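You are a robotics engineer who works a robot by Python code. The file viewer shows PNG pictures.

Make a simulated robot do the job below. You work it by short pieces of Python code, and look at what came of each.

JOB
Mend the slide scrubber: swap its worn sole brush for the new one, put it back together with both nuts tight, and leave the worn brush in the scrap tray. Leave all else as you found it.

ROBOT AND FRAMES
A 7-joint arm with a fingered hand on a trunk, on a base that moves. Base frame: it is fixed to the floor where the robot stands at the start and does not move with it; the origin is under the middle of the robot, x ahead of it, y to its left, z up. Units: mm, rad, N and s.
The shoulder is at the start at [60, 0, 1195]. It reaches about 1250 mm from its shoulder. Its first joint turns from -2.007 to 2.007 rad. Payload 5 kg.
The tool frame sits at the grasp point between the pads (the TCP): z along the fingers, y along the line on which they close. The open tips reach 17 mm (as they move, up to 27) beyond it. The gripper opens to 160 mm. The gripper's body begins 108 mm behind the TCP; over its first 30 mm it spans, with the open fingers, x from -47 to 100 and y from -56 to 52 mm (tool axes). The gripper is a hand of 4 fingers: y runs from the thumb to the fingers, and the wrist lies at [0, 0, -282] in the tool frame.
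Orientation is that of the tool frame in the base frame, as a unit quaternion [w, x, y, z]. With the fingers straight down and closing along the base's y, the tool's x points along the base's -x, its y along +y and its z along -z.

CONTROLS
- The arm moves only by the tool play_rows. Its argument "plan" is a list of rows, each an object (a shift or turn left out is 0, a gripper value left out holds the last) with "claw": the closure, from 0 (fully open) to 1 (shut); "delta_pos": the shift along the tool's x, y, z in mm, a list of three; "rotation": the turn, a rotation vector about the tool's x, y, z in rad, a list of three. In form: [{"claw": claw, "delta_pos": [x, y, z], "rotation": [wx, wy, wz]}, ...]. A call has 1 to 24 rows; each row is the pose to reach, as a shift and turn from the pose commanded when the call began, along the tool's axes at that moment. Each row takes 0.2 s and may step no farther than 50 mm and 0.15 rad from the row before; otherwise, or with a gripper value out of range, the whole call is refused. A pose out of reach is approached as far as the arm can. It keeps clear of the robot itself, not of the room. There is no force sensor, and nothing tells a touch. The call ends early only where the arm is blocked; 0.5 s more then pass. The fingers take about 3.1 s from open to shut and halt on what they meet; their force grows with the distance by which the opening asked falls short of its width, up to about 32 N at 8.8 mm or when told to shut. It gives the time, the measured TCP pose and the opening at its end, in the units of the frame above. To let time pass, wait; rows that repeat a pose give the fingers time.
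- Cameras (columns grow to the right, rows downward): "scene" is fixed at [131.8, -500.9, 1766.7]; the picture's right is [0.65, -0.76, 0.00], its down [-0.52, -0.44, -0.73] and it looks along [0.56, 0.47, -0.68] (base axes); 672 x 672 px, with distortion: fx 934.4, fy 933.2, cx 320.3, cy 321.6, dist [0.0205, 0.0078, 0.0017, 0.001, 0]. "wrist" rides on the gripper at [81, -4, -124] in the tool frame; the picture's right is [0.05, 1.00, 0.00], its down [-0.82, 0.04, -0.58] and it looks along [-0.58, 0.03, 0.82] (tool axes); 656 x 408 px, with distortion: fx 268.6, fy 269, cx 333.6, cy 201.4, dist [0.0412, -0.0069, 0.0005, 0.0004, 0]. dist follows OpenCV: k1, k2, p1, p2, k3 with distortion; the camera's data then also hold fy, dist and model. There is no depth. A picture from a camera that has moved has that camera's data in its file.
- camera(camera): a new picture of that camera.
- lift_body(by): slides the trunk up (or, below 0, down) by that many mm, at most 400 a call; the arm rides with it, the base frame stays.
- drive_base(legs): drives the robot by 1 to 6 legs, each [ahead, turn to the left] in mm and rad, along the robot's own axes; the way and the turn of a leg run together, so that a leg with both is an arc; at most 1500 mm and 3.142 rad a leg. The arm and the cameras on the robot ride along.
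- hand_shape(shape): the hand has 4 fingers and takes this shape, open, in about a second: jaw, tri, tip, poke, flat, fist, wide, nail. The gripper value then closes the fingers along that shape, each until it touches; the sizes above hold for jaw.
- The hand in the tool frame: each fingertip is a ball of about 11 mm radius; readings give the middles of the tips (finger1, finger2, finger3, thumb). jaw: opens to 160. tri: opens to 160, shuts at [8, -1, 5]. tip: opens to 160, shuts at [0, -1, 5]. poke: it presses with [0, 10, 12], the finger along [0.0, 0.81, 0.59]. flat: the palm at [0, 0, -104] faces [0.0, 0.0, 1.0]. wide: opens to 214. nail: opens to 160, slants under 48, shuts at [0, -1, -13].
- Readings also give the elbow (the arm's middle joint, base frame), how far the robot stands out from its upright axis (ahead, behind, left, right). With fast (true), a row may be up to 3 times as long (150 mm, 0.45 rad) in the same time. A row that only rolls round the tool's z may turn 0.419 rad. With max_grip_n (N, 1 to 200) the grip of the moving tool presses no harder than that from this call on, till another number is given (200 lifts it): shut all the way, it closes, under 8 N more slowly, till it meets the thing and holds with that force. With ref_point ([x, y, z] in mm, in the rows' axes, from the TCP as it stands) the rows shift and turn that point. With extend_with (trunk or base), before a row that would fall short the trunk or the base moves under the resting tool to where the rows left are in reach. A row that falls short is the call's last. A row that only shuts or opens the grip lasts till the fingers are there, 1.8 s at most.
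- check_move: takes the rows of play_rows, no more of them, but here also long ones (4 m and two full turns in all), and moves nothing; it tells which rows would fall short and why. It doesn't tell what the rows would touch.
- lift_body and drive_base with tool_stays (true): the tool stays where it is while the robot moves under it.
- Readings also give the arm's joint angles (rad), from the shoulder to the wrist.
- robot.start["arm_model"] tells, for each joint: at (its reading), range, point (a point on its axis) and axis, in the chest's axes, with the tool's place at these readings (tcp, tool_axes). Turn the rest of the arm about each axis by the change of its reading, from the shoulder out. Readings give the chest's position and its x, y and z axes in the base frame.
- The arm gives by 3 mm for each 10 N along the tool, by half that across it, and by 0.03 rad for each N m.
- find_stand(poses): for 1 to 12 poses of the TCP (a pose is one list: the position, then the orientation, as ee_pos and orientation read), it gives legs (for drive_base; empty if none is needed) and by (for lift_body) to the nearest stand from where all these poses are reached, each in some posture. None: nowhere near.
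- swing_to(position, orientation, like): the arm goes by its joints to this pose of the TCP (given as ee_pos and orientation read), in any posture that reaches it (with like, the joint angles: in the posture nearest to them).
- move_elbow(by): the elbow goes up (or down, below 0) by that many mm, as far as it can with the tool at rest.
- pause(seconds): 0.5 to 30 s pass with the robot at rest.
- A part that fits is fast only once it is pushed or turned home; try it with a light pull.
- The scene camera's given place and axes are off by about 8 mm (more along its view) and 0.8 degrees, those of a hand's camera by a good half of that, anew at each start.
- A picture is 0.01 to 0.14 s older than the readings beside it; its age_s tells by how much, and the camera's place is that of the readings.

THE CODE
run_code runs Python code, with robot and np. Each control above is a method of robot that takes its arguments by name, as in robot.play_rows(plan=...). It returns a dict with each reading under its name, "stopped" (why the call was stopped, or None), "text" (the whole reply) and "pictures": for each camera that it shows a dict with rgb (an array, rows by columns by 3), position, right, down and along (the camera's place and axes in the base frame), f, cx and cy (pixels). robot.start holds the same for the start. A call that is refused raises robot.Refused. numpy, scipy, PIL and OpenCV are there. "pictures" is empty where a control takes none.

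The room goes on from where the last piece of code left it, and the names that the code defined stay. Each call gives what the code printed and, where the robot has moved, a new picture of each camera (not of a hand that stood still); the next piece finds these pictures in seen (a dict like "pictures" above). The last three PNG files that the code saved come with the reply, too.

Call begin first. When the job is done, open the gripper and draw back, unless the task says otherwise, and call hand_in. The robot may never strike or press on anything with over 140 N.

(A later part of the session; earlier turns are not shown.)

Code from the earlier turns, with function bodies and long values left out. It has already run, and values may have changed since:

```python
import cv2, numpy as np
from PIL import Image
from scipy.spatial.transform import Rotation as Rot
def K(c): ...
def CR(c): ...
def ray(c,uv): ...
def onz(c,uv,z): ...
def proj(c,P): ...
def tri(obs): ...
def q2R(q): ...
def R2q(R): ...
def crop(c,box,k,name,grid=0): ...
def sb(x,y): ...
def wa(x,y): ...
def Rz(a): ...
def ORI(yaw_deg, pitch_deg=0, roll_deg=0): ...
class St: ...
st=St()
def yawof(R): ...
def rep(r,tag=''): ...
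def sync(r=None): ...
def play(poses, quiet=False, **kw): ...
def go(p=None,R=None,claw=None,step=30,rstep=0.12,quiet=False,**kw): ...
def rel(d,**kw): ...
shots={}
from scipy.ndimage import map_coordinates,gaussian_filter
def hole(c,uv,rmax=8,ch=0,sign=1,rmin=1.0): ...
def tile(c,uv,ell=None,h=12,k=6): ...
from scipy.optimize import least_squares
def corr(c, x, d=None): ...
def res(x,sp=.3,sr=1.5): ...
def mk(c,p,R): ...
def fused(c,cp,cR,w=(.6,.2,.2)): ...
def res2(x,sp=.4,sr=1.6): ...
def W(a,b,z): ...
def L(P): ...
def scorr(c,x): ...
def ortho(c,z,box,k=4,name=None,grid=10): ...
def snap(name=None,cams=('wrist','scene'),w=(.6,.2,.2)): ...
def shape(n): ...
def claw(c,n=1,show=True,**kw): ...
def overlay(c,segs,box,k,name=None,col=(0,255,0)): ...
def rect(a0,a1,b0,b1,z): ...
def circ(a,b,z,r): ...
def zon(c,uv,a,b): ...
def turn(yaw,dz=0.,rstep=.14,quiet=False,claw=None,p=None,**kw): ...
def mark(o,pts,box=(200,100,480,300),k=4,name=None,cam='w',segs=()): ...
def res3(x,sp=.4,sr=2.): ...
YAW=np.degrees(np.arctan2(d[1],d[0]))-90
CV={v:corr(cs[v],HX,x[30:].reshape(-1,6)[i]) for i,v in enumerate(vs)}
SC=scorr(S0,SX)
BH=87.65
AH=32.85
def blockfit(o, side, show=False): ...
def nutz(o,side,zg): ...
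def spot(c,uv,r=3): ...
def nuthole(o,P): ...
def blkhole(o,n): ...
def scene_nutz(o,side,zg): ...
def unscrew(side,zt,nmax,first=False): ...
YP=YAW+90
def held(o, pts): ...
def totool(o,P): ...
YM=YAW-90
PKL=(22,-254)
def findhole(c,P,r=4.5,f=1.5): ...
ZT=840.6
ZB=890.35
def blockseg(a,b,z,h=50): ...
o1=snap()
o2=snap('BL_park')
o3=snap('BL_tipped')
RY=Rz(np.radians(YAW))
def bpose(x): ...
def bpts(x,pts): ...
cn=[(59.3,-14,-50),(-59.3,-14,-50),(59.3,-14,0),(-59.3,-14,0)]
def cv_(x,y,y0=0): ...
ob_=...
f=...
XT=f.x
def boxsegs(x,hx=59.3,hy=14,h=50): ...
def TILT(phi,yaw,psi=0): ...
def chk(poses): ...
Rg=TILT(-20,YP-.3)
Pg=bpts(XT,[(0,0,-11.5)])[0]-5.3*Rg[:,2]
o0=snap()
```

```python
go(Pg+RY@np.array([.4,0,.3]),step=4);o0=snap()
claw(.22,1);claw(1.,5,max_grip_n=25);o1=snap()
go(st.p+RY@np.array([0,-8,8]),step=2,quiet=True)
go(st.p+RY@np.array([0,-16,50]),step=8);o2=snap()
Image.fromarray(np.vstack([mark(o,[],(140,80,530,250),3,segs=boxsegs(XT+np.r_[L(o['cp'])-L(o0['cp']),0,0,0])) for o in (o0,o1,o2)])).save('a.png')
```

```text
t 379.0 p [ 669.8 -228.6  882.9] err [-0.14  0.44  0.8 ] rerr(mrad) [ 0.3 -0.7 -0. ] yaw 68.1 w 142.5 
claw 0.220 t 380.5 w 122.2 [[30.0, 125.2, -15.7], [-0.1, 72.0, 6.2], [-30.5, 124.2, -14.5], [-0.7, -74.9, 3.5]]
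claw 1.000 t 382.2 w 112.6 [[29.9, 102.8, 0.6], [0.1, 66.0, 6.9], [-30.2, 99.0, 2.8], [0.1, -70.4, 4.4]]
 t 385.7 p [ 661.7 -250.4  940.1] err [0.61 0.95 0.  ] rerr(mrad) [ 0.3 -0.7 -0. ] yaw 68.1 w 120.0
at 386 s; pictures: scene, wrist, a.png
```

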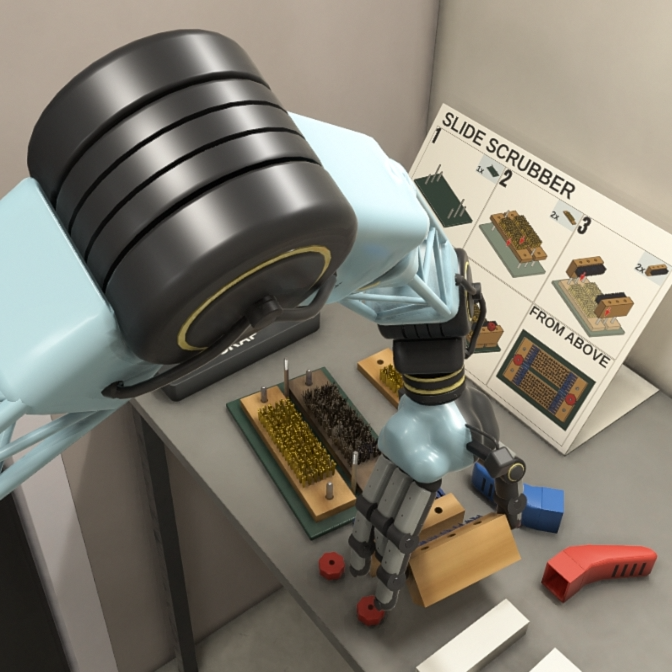

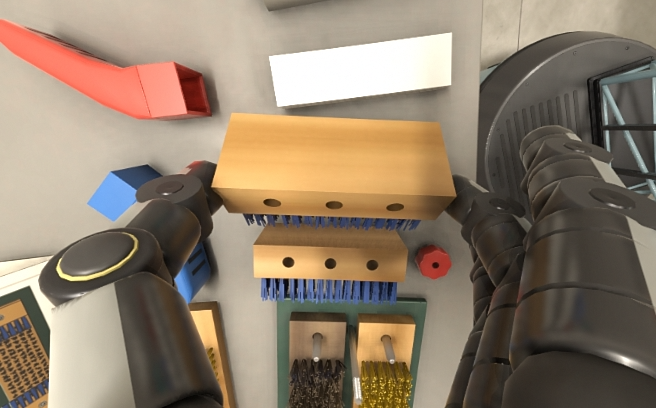

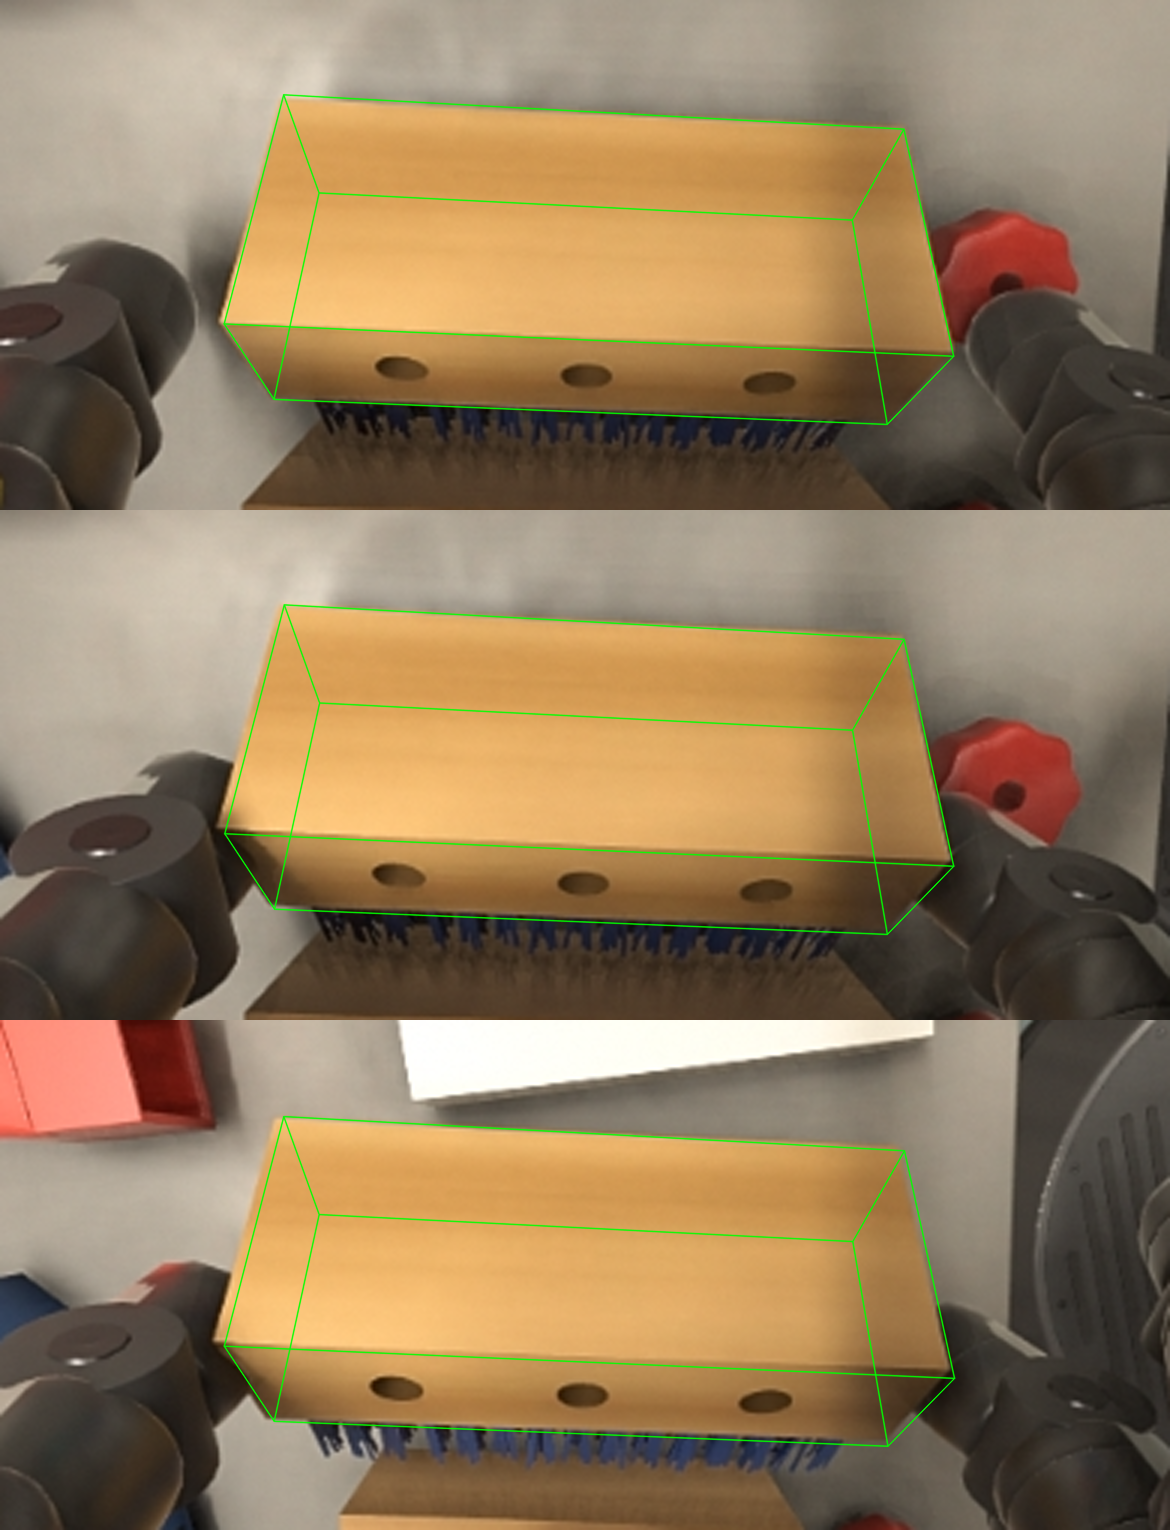

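```python
def edgepts(c,P,T,rng):
    # for model points P (tangents T): the nearest strong edge along the picture normal
    im=c.get('_lab')
    if im is None: im=c['_lab']=gaussian_filter(c['rgb'].astype(float),(.5,.5,0))
    u=proj(c,P);t=proj(c,P+T*.5)-u;t/=np.linalg.norm(t,axis=1)[:,None];n=np.c_[-t[:,1],t[:,0]]
    rr=np.arange(-rng,rng+.01,.1);G=0
    X=u[:,None,:]+rr[None,:,None]*n[:,None,:]
    for ch in range(3):
        v=sum(map_coordinates(im[:,:,ch],[X[...,1]+k*t[:,1:2],X[...,0]+k*t[:,0:1]],order=3,prefilter=False,mode='nearest') for k in (-1,0,1))/3
        G=G+np.gradient(v,.1,axis=1)**2
    G=np.sqrt(G);j=np.argmax(G,1);g=G[np.arange(len(j)),j];ok=(j>1)&(j<len(rr)-2)&(g>6)
    return u+rr[j][:,None]*n,n,ok
def seg(p,q,n=12,m=.08):
    p=np.array(p,float);q=np.array(q,float);t=np.linspace(m,1-m,n)[:,None];return np.c_[p+(q-p)*t,np.tile((q-p)/np.linalg.norm(q-p),(n,1))]
def ring(cx,cy,z,r,n=12):
    t=np.linspace(0,2*np.pi,n,endpoint=False);return np.c_[cx+r*np.cos(t),cy+r*np.sin(t),z+0*t,-np.sin(t),np.cos(t),0*t]
def fitpose(cams,x0,model,extra=(),rngs=(4,2.5,1.5,1.2),prior=(5,5,5,5,5,5),show=True):
    x=np.r_[x0,extra].astype(float);xs=x.copy();pr=np.r_[prior,[3]*len(extra)]
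    def wp(x,i):
        M=model(x[6:]) if len(extra) else model
        M=M[i] if isinstance(M,list) else M
        p,R=bpose(x);return M[:,:3]@R.T+p,M[:,3:]@R.T
    for rng in rngs:
        E=[edgepts(c,*wp(x,i),rng) for i,c in enumerate(cams)]
        fn=lambda x:np.r_[np.concatenate([(((proj(c,wp(x,i)[0])-u)*n).sum(1)*ok)/.2 for i,(c,(u,n,ok)) in enumerate(zip(cams,E))]),(x-xs)/pr]
        f=least_squares(fn,x,loss='cauchy');x=f.x
    nok=sum(e[2].sum() for e in E);r=f.fun[:-len(x)]*.2
    if show: print('pose',x,'n',nok,'/',len(r),'med',np.round(np.median(np.abs(r[r!=0])),3))
    return x
def blockmodel(e=(59.3,14,50,4.5),sg=1):
    hx,hy,h,r=e;y=-hy*sg
    return np.vstack([seg((hx,y,-h),(-hx,y,-h),20),seg((hx,y,0),(-hx,y,0),12),seg((hx,-y,0),(-hx,-y,0),20),seg((hx,y,-h),(hx,y,-18)),seg((-hx,y,-h),(-hx,y,-18))]+[ring(a,0,0,r,16) for a in (-AH,0,AH)])
xr=fitpose([shots['BR_up']['w']],[0,-BH,999.5,0,0,0],blockmodel,extra=(59.3,14,50,4.5))
xr=fitpose([shots['BR_park']['w'],shots['BL_up']['s']],[24.1,-178.9,ZB,0,0,0],blockmodel,extra=(59.3,14,50,4.5))
xr=fitpose([shots['BR_up']['w']],[0,-BH,999.5,0,0,0],blockmodel())
xh=fitpose([o2['w']],XT+np.r_[L(o2['cp'])-L(o0['cp']),0,0,0],blockmodel())
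mark(o2,[],(140,80,530,250),3,'a.png',segs=boxsegs(xh))
```

```text
pose [ -0.27 -87.44 998.84  -0.9   -0.42   0.05  59.51  14.02  49.38   4.55] n 122 / 124 med 0.076
pose [  24.09 -178.93  890.57    0.19    0.05    0.04   59.57   13.96   49.93    4.47] n 243 / 248 med 0.1
pose [ -0.26 -87.72 999.22  -0.66  -0.43   0.05] n 122 / 124 med 0.105
pose [  24.47 -242.21  943.09  -46.03   -0.35   -0.  ] n 121 / 124 med 0.107
at 386 s; pictures: a.png
```

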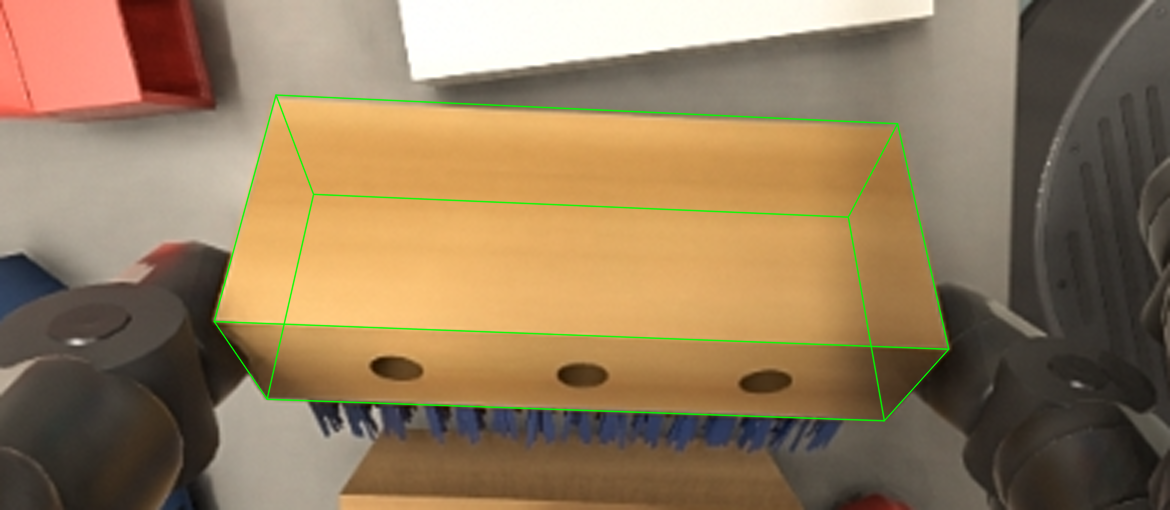

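```python
BM=blockmodel((59.55,14,50,4.5))
def inhand(o,x):
    p,R=bpose(x);c=o['w'];return c['tR'].T@(p-c['tp']),c['tR'].T@R
def toolfor(h,x):
    p,R=bpose(x);Rt=R@h[1].T;return p-Rt@h[0],Rt
def objat(o,h):
    c=o['w'];p=c['tp']+c['tR']@h[0];R=c['tR']@h[1];return np.r_[L(p),Rot.from_matrix(RY.T@R).as_euler('xyz',degrees=True)]
h=inhand(o2,xh)
PKL=(24,-250)
rel([0,0,10],quiet=True)
go(*toolfor(h,[*PKL,945,0,0,0]),rstep=.08,quiet=True)
go(*toolfor(h,[*PKL,905,0,0,0]),step=10);o0=snap()
x=fitpose([o0['w']],objat(o0,h),BM);h=inhand(o0,x)
mark(o0,[],(140,80,530,250),3,'a.png',segs=boxsegs(x))
```

```text
t 390.1 p [ 660.  -255.9  898.5] err [ 0.69 -1.3  -0.47] rerr(mrad) [-1.   0.1  3.3] yaw 68.4 w 119.8 
pose [  24.2  -249.63  904.77   -0.78    0.06    0.1 ] n 124 / 124 med 0.107
at 390 s; pictures: scene, wrist, a.png
```

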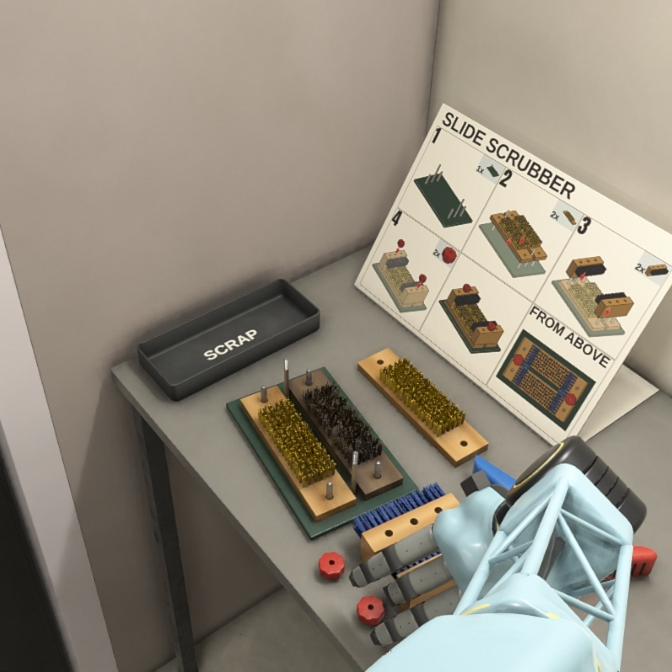

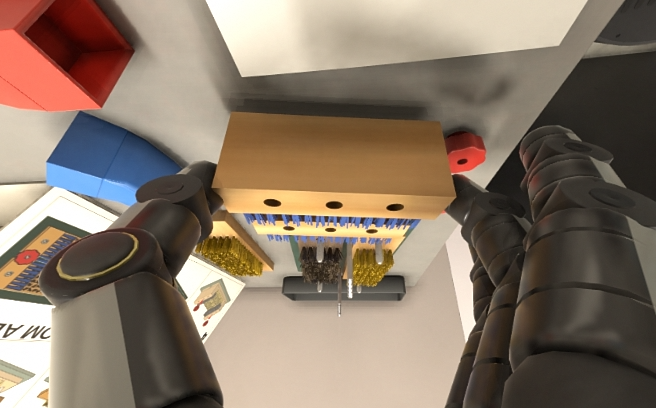

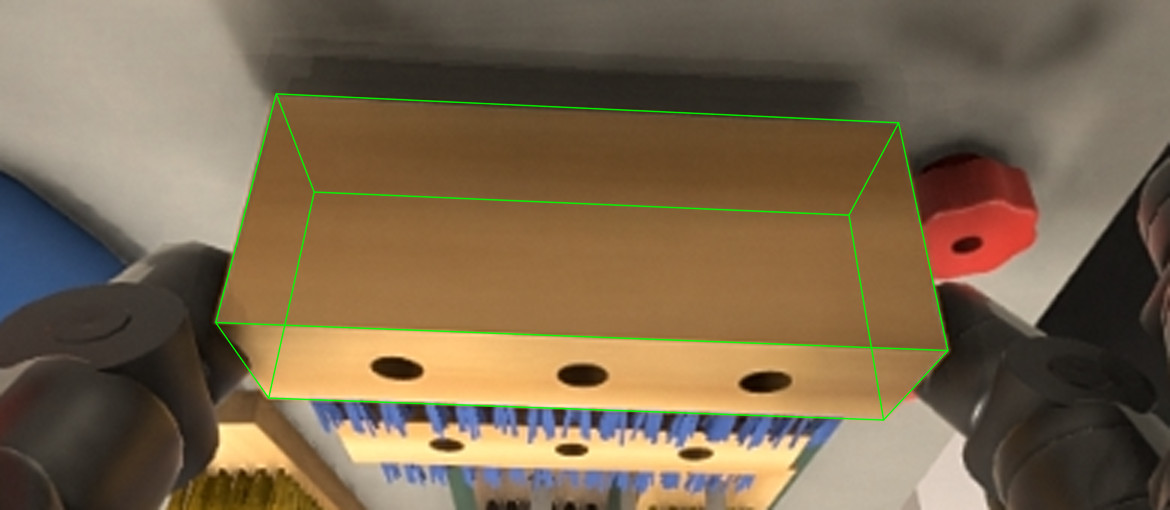

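```python
go(*toolfor(h,[*PKL,893,0.3,0,0]),step=3,quiet=True)
go(*toolfor(h,[*PKL,889.0,0.3,0,0]),step=1);o0=snap()
x=fitpose([o0['w']],objat(o0,h),BM)
claw(.2,1);claw(.1,2);o1=snap()
x=fitpose([o1['w']],x,BM)
Image.fromarray(np.vstack([mark(o,[],(140,80,530,250),3,segs=boxsegs(x)) for o in (o0,o1)])).save('a.png')
```

```text
t 392.2 p [ 656.9 -255.1  883.8] err [-2.35 -0.18  0.64] rerr(mrad) [-3.   0.4  4.1] yaw 68.5 w 119.8 
pose [  23.49 -250.23  889.33    0.26   -0.02    0.05] n 124 / 124 med 0.119
claw 0.200 t 393.3 w 129.3 [[30.7, 99.4, 2.6], [-1.2, 70.1, 7.4], [-30.4, 93.6, 4.3], [-0.5, -73.9, 4.3]]
claw 0.100 t 394.5 w 143.1 [[31.1, 125.1, -14.9], [0.0, 83.5, 5.7], [-30.1, 125.2, -15.4], [0.0, -84.4, 3.7]]
pose [  23.75 -250.18  890.52    0.2    -0.01   -0.01] n 121 / 124 med 0.115
at 395 s; pictures: scene, wrist, a.png
```

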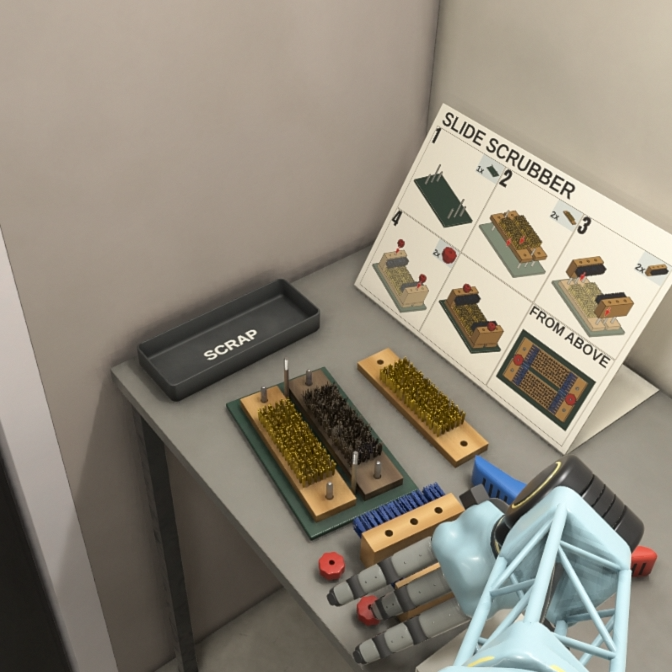

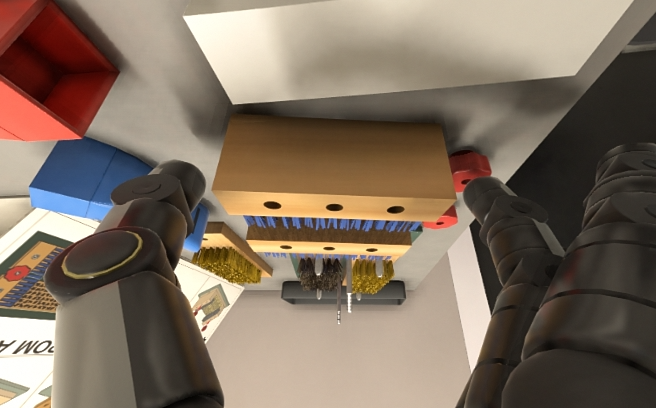

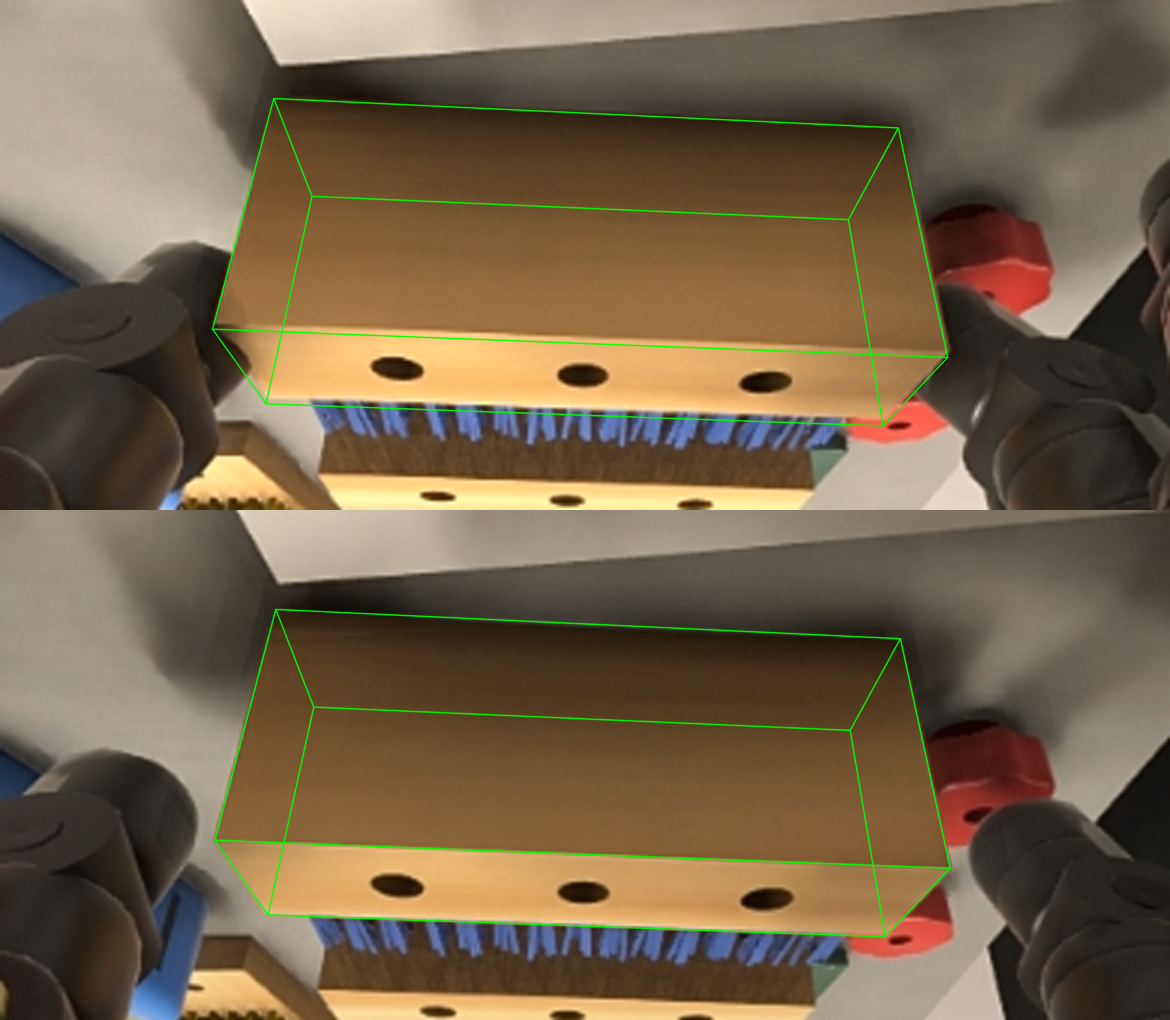

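```python
XL=x.copy()
rel([0,0,40],step=8,quiet=True);rel([0,0,70],quiet=True)
go(W(24,-200,1000),ORI(YP),quiet=True);st.yaw=YP
go(W(30,-50,975),quiet=True);snap('s1')
turn(YAW,p=W(30,0,975),quiet=True);snap('s2')
turn(YM,p=W(30,50,975),quiet=True);snap('s3')
turn(YAW,p=W(60,0,985),quiet=True)
r=shape('wide');claw(0.,2,max_grip_n=200);o=snap('s4')
for cl in (.03,.06,.1,.2): claw(cl,3)
claw(0,3)
Image.fromarray(np.vstack([np.hstack([shots[a]['w']['rgb'],shots[b]['w']['rgb']]) for a,b in (('s1','s2'),('s3','s4'))])).save('a.png')
crop(shots['BL_up']['s'],(215,335,435,550),6,'b.png')
```

```text
wide 212.6 [[30.2, 119.1, -11.7], [-0.7, 118.0, -11.0], [-30.0, 118.8, -11.6], [-0.1, -117.5, -14.1]]
claw 0.000 t 409.6 w 213.5 [[30.2, 119.1, -11.7], [-0.7, 118.0, -11.0], [-30.0, 118.8, -11.6], [0.8, -120.0, -16.0]]
claw 0.030 t 410.7 w 207.5 [[30.0, 114.3, -9.3], [0.0, 114.3, -8.6], [-30.0, 113.8, -8.6], [0.0, -115.5, -12.2]]
claw 0.060 t 411.7 w 203.1 [[30.1, 111.2, -8.5], [0.0, 110.9, -8.1], [-30.7, 112.1, -8.0], [0.1, -112.2, -10.4]]
claw 0.100 t 412.9 w 191.2 [[30.1, 107.3, -4.0], [0.0, 107.0, -4.2], [-31.0, 107.0, -3.6], [0.3, -108.7, -5.4]]
claw 0.200 t 414.7 w 168.5 [[29.8, 96.5, 3.1], [0.0, 96.2, 3.4], [-29.9, 96.0, 3.0], [-0.3, -97.7, 1.2]]
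claw 0.000 t 416.3 w 214.0 [[30.1, 119.0, -11.0], [0.1, 117.8, -11.3], [-30.3, 118.3, -10.6], [-0.1, -119.0, -16.7]]
at 416 s; pictures: scene, wrist, a.png, b.png
```

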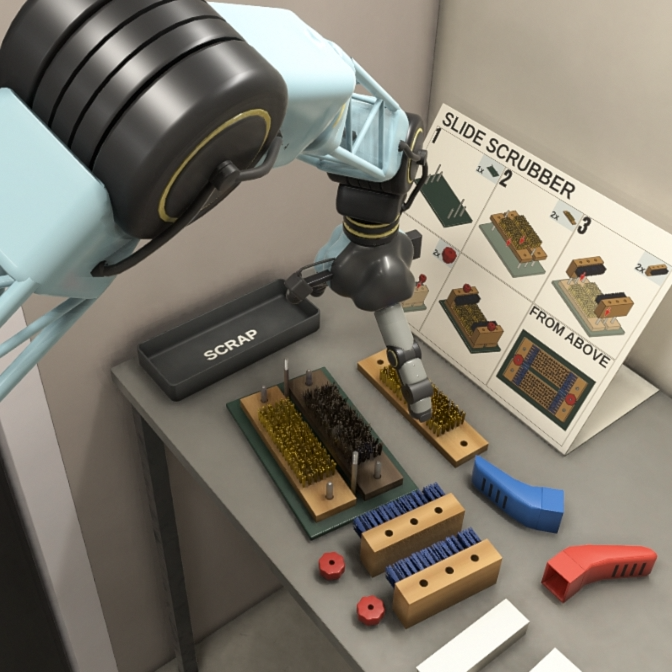

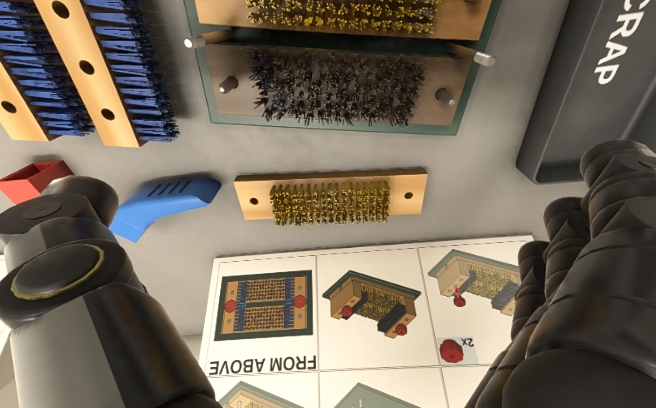

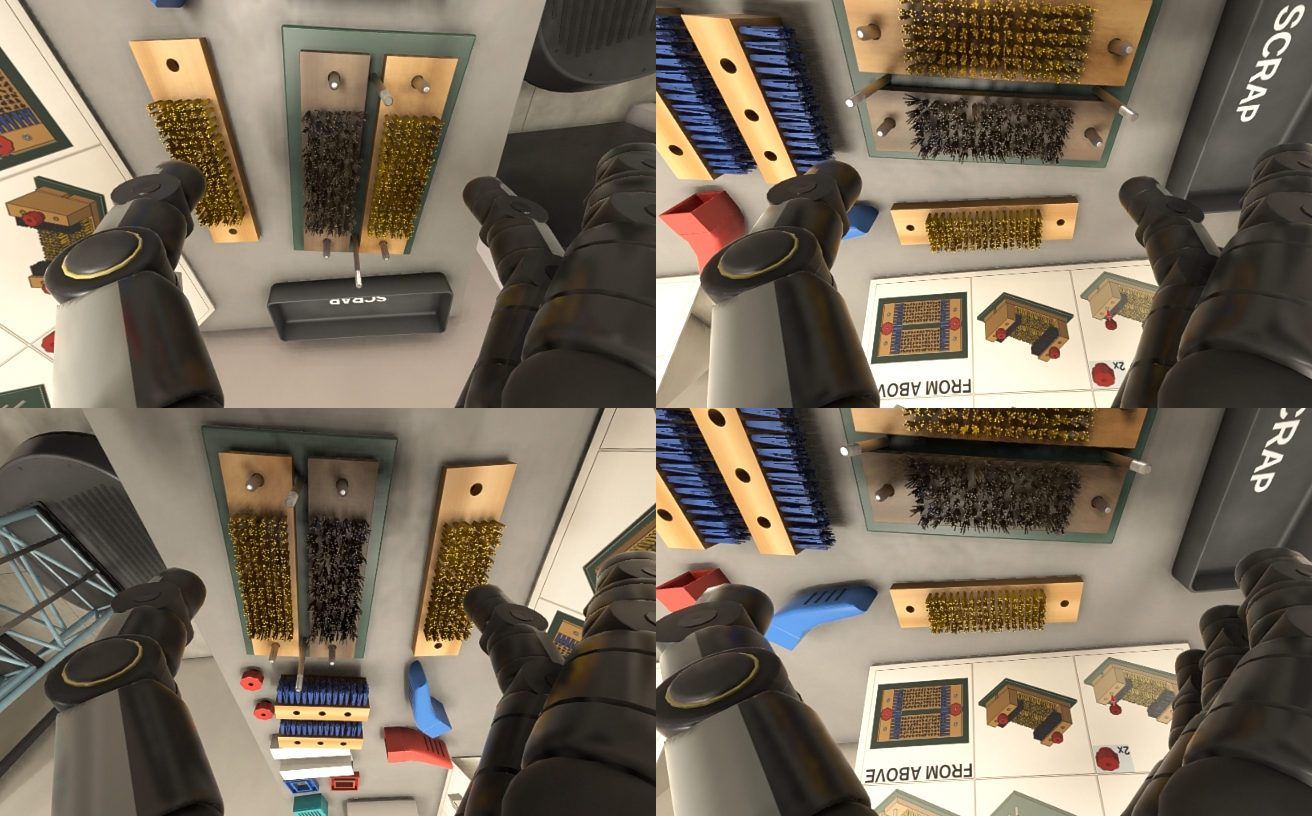

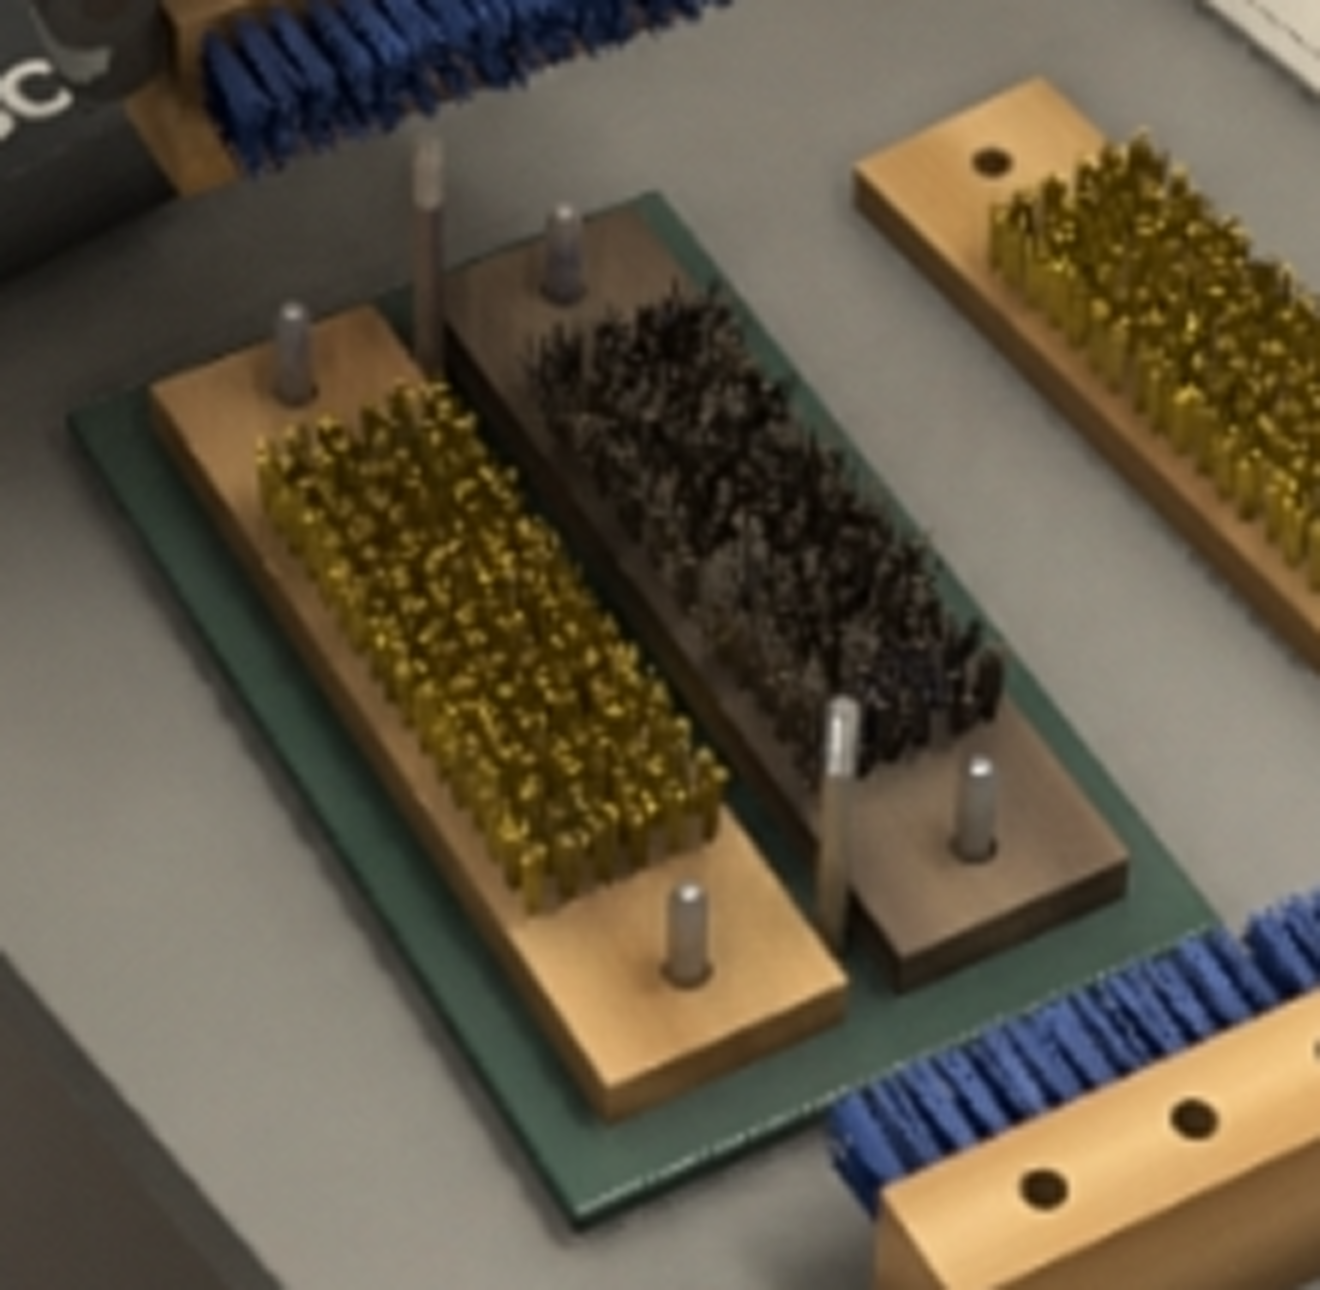

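```python
def solemodel(e=(27,104,14,4.5),holes=True):
    hx,hy,t,r=e
    M=[seg((hx,hy,0),(-hx,hy,0),10),seg((hx,-hy,0),(-hx,-hy,0),10)]
    for sx in (1,-1):
        for sy in (1,-1): M.append(seg((sx*hx,sy*hy,0),(sx*hx,sy*72,0),8))
    if holes: M+=[ring(0,b,0,r,14) for b in (BH,-BH)]
    return np.vstack(M)
XN=fitpose([CV['v7'],shots['s2']['w'],shots['s4']['w'],shots['s3']['w'],SC],[152.3,-.6,854.9,0,0,5.62],solemodel,extra=(27,104,14,4.5))
cams=[shots[k]['w'] for k in ('s1','s2','s3','s4')]+[shots['s4']['s']]
XW=fitpose(cams,[33,0,864.5,0,0,0],solemodel(XN[6:],False))
XG=fitpose(cams,[-33,0,864.5,0,0,0],solemodel(XN[6:],False))
def solesegs(x,bh=22,bx=23,by=62):
    sg=boxsegs(x,26.8,104,14)
    for z in (0,bh): sg.append(bpts(x,[(bx,by,z),(bx,-by,z),(-bx,-by,z),(-bx,by,z),(bx,by,z)]))
    return sg
pins=[circ(a,b,891,2) for a in (AH,-AH) for b in (BH,-BH)]+[circ(0,b,927.7,2) for b in (BH,-BH)]
mark(shots['s1'],[],(120,10,490,300),3,'a.png',segs=solesegs(XW)+solesegs(XG)+solesegs(XN)+pins)
def sideview(o,x0,k=3,cam='s'):
    c=o[cam];Z,Y=np.meshgrid(np.arange(-170,40,1/k),np.arange(-160,160,1/k),indexing='ij')
    P=np.c_[np.full(Y.size,x0),Y.ravel(),Z.ravel()]@o['w']['tR'].T+o['w']['tp']
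    Q=(P-c['position'])@CR(c);xx=Q[:,0]/Q[:,2];yy=Q[:,1]/Q[:,2];r2=xx*xx+yy*yy;ff=1+c['dist'][0]*r2+c['dist'][1]*r2*r2
    I=cv2.remap(c['rgb'],(c['f']*xx*ff+c['cx']).reshape(Y.shape).astype('f4'),(c['fy']*yy*ff+c['cy']).reshape(Y.shape).astype('f4'),cv2.INTER_CUBIC)
    for z in range(-160,40,20):
        cv2.putText(I,str(z),(2,(z+170)*k+4),0,.4,(0,255,0),1)
        for y in range(-140,160,20):
            cv2.circle(I,((y+160)*k,(z+170)*k),1,(0,255,255),-1)
            if z==-160: cv2.putText(I,str(y),((y+160)*k-10,12),0,.4,(0,255,0),1)
    return I
turn(-139.6,p=[640,-40,1030],quiet=True)
go(R=ORI(-139.6,35));ow=snap()
shape('tri');claw(.19,3);ot=snap()
go(R=ORI(-139.6))
Image.fromarray(np.vstack([sideview(ow,-15),sideview(ot,-15)])).save('b.png')
```

```text
pose [152.32  -0.7  854.77   0.19  -0.11   5.72  26.64 104.26  14.     4.35] n 400 / 400 med 0.11
pose [ 33.24  -0.27 865.5    0.48   1.04   0.11] n 225 / 260 med 0.286
pose [-32.32  -0.32 865.47   0.59  -0.84  -0.02] n 189 / 260 med 0.215
 t 421.7 p [ 639.5  -40.7 1030. ] err [-0.5 -0.7  0. ] rerr(mrad) [1.5 3.  0.4] yaw -139.6 w 214.1 
tri 158.8 [[30.2, 90.6, 6.2], [0.8, 91.5, 5.4], [-29.7, 121.8, -13.4], [0.0, -92.6, 3.2]]
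claw 0.190 t 424.4 w 126.7 [[30.9, 74.6, 7.4], [0.6, 74.9, 7.4], [-30.6, 125.0, -14.3], [0.4, -76.3, 4.7]]
 t 426.2 p [ 640.6  -38.9 1029.9] err [ 0.6  1.1 -0.1] rerr(mrad) [ 0.7 -1.9 -4.7] yaw -139.9 w 129.0
at 426 s; pictures: scene, wrist, a.png, b.png
```

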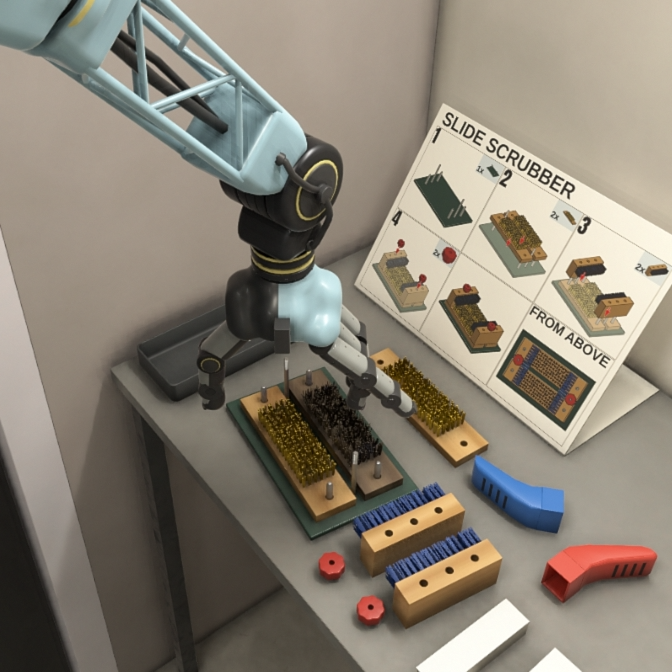

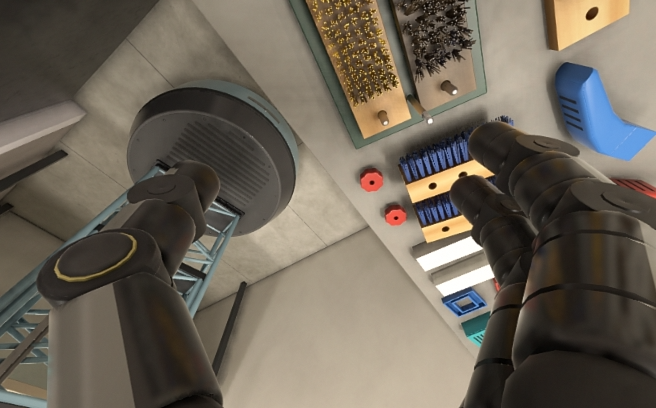

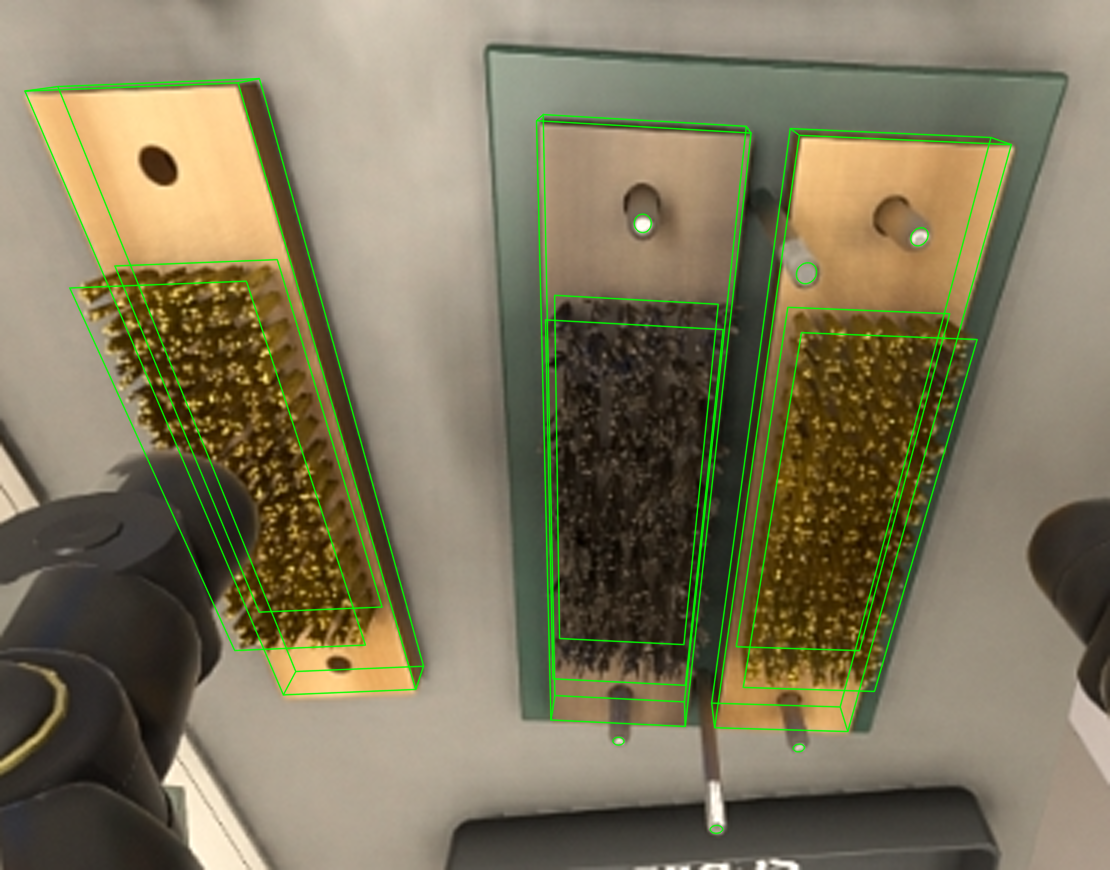

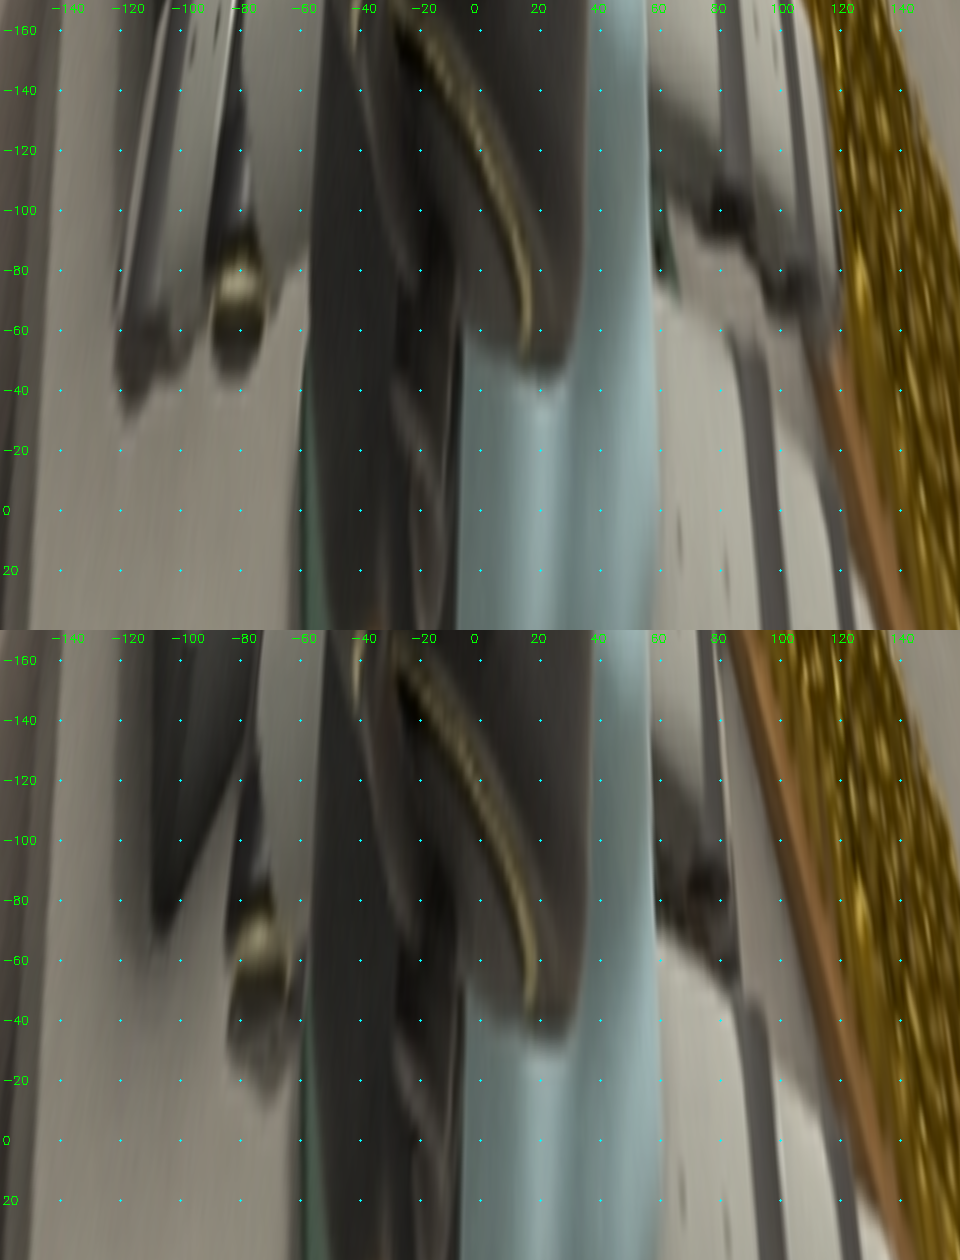

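```python
go(R=ORI(-139.6,-30),quiet=True);ot=snap()
shape('wide');claw(0.,2);ow=snap()
go(R=ORI(-139.6))
Image.fromarray(np.vstack([sideview(ow,-15,4),sideview(ot,-15,4)])).save('b.png')
```

```text
wide 209.3 [[29.8, 117.2, -11.2], [0.1, 117.2, -11.0], [-29.7, 118.3, -12.1], [0.8, -116.8, -12.9]]
claw 0.000 t 429.0 w 212.3 [[29.7, 119.1, -11.8], [-0.1, 119.2, -11.1], [-29.7, 118.3, -12.1], [0.2, -120.9, -15.5]]
 t 430.5 p [ 641.3  -39.8 1030.1] err [1.3 0.2 0.1] rerr(mrad) [-1.2 -2.6 -0.9] yaw -139.7 w 212.3
at 430 s; pictures: scene, wrist, b.png
```

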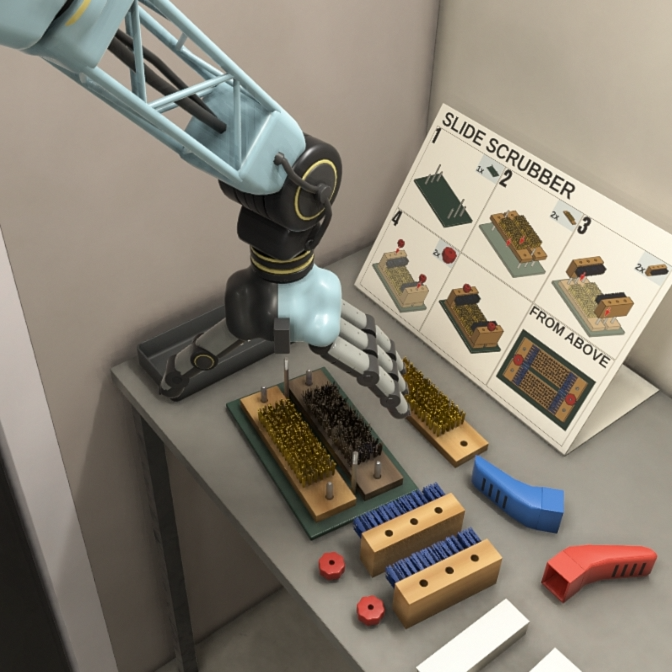

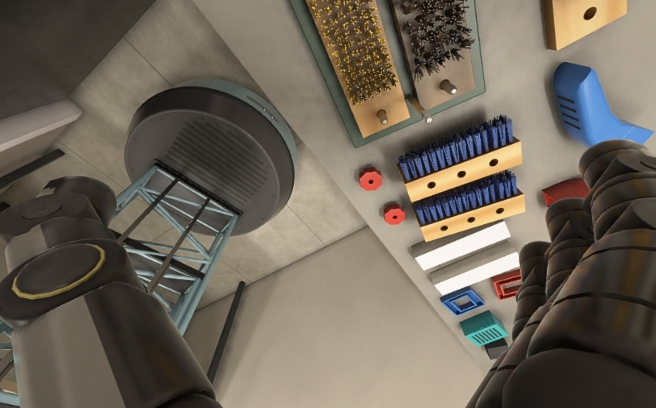

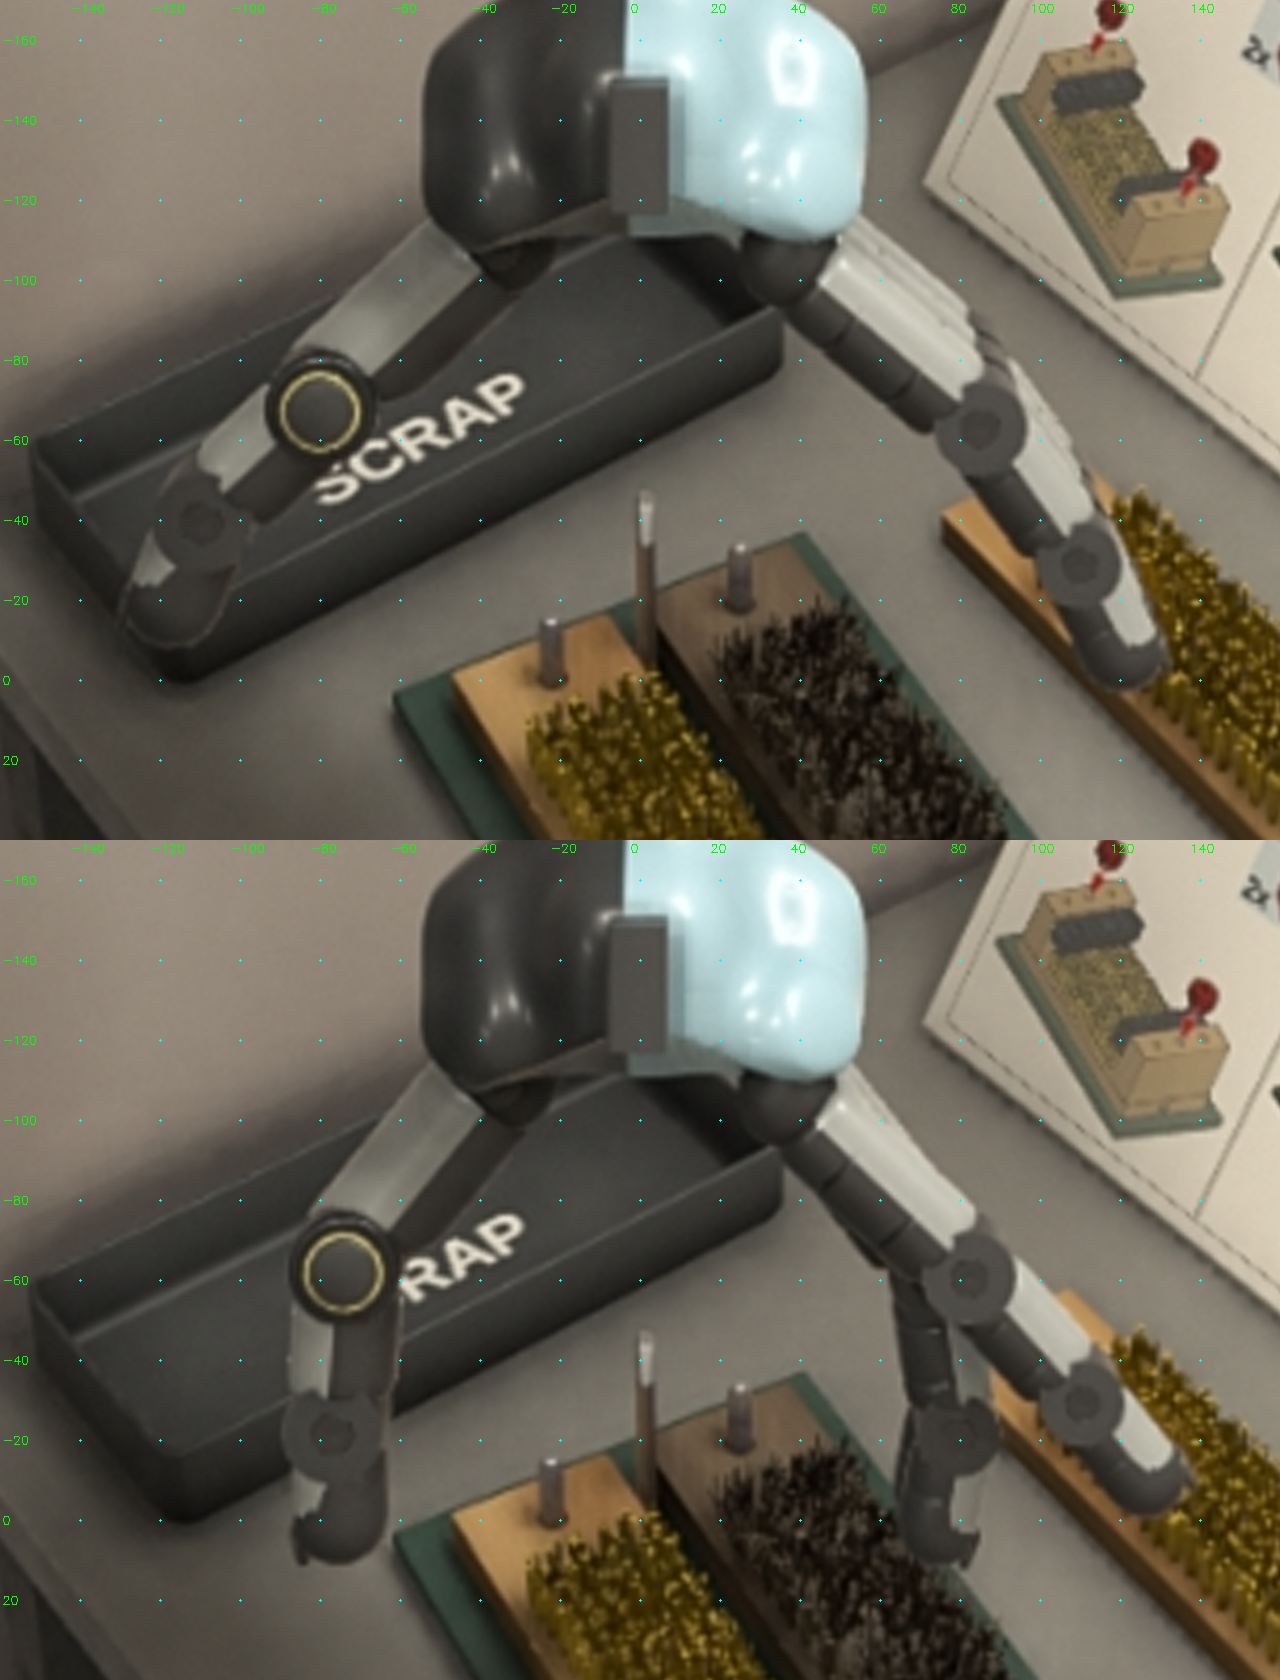

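```python
I=[ortho(c,z,(-180,150,140,330),3,grid=10) for c,z in ((shots['s1']['w'],865),(shots['s4']['s'],865))]
J=[ortho(c,z,(-180,150,140,330),3,grid=10) for c,z in ((shots['s1']['w'],ZT),(shots['s4']['s'],ZT))]
Image.fromarray(np.hstack(I)).save('a.png');Image.fromarray(np.hstack(J)).save('b.png')
crop(shots['s1']['w'],(180,250,520,400),4,'c.png',20)
```

```text
at 430 s; pictures: a.png, b.png, c.png
```

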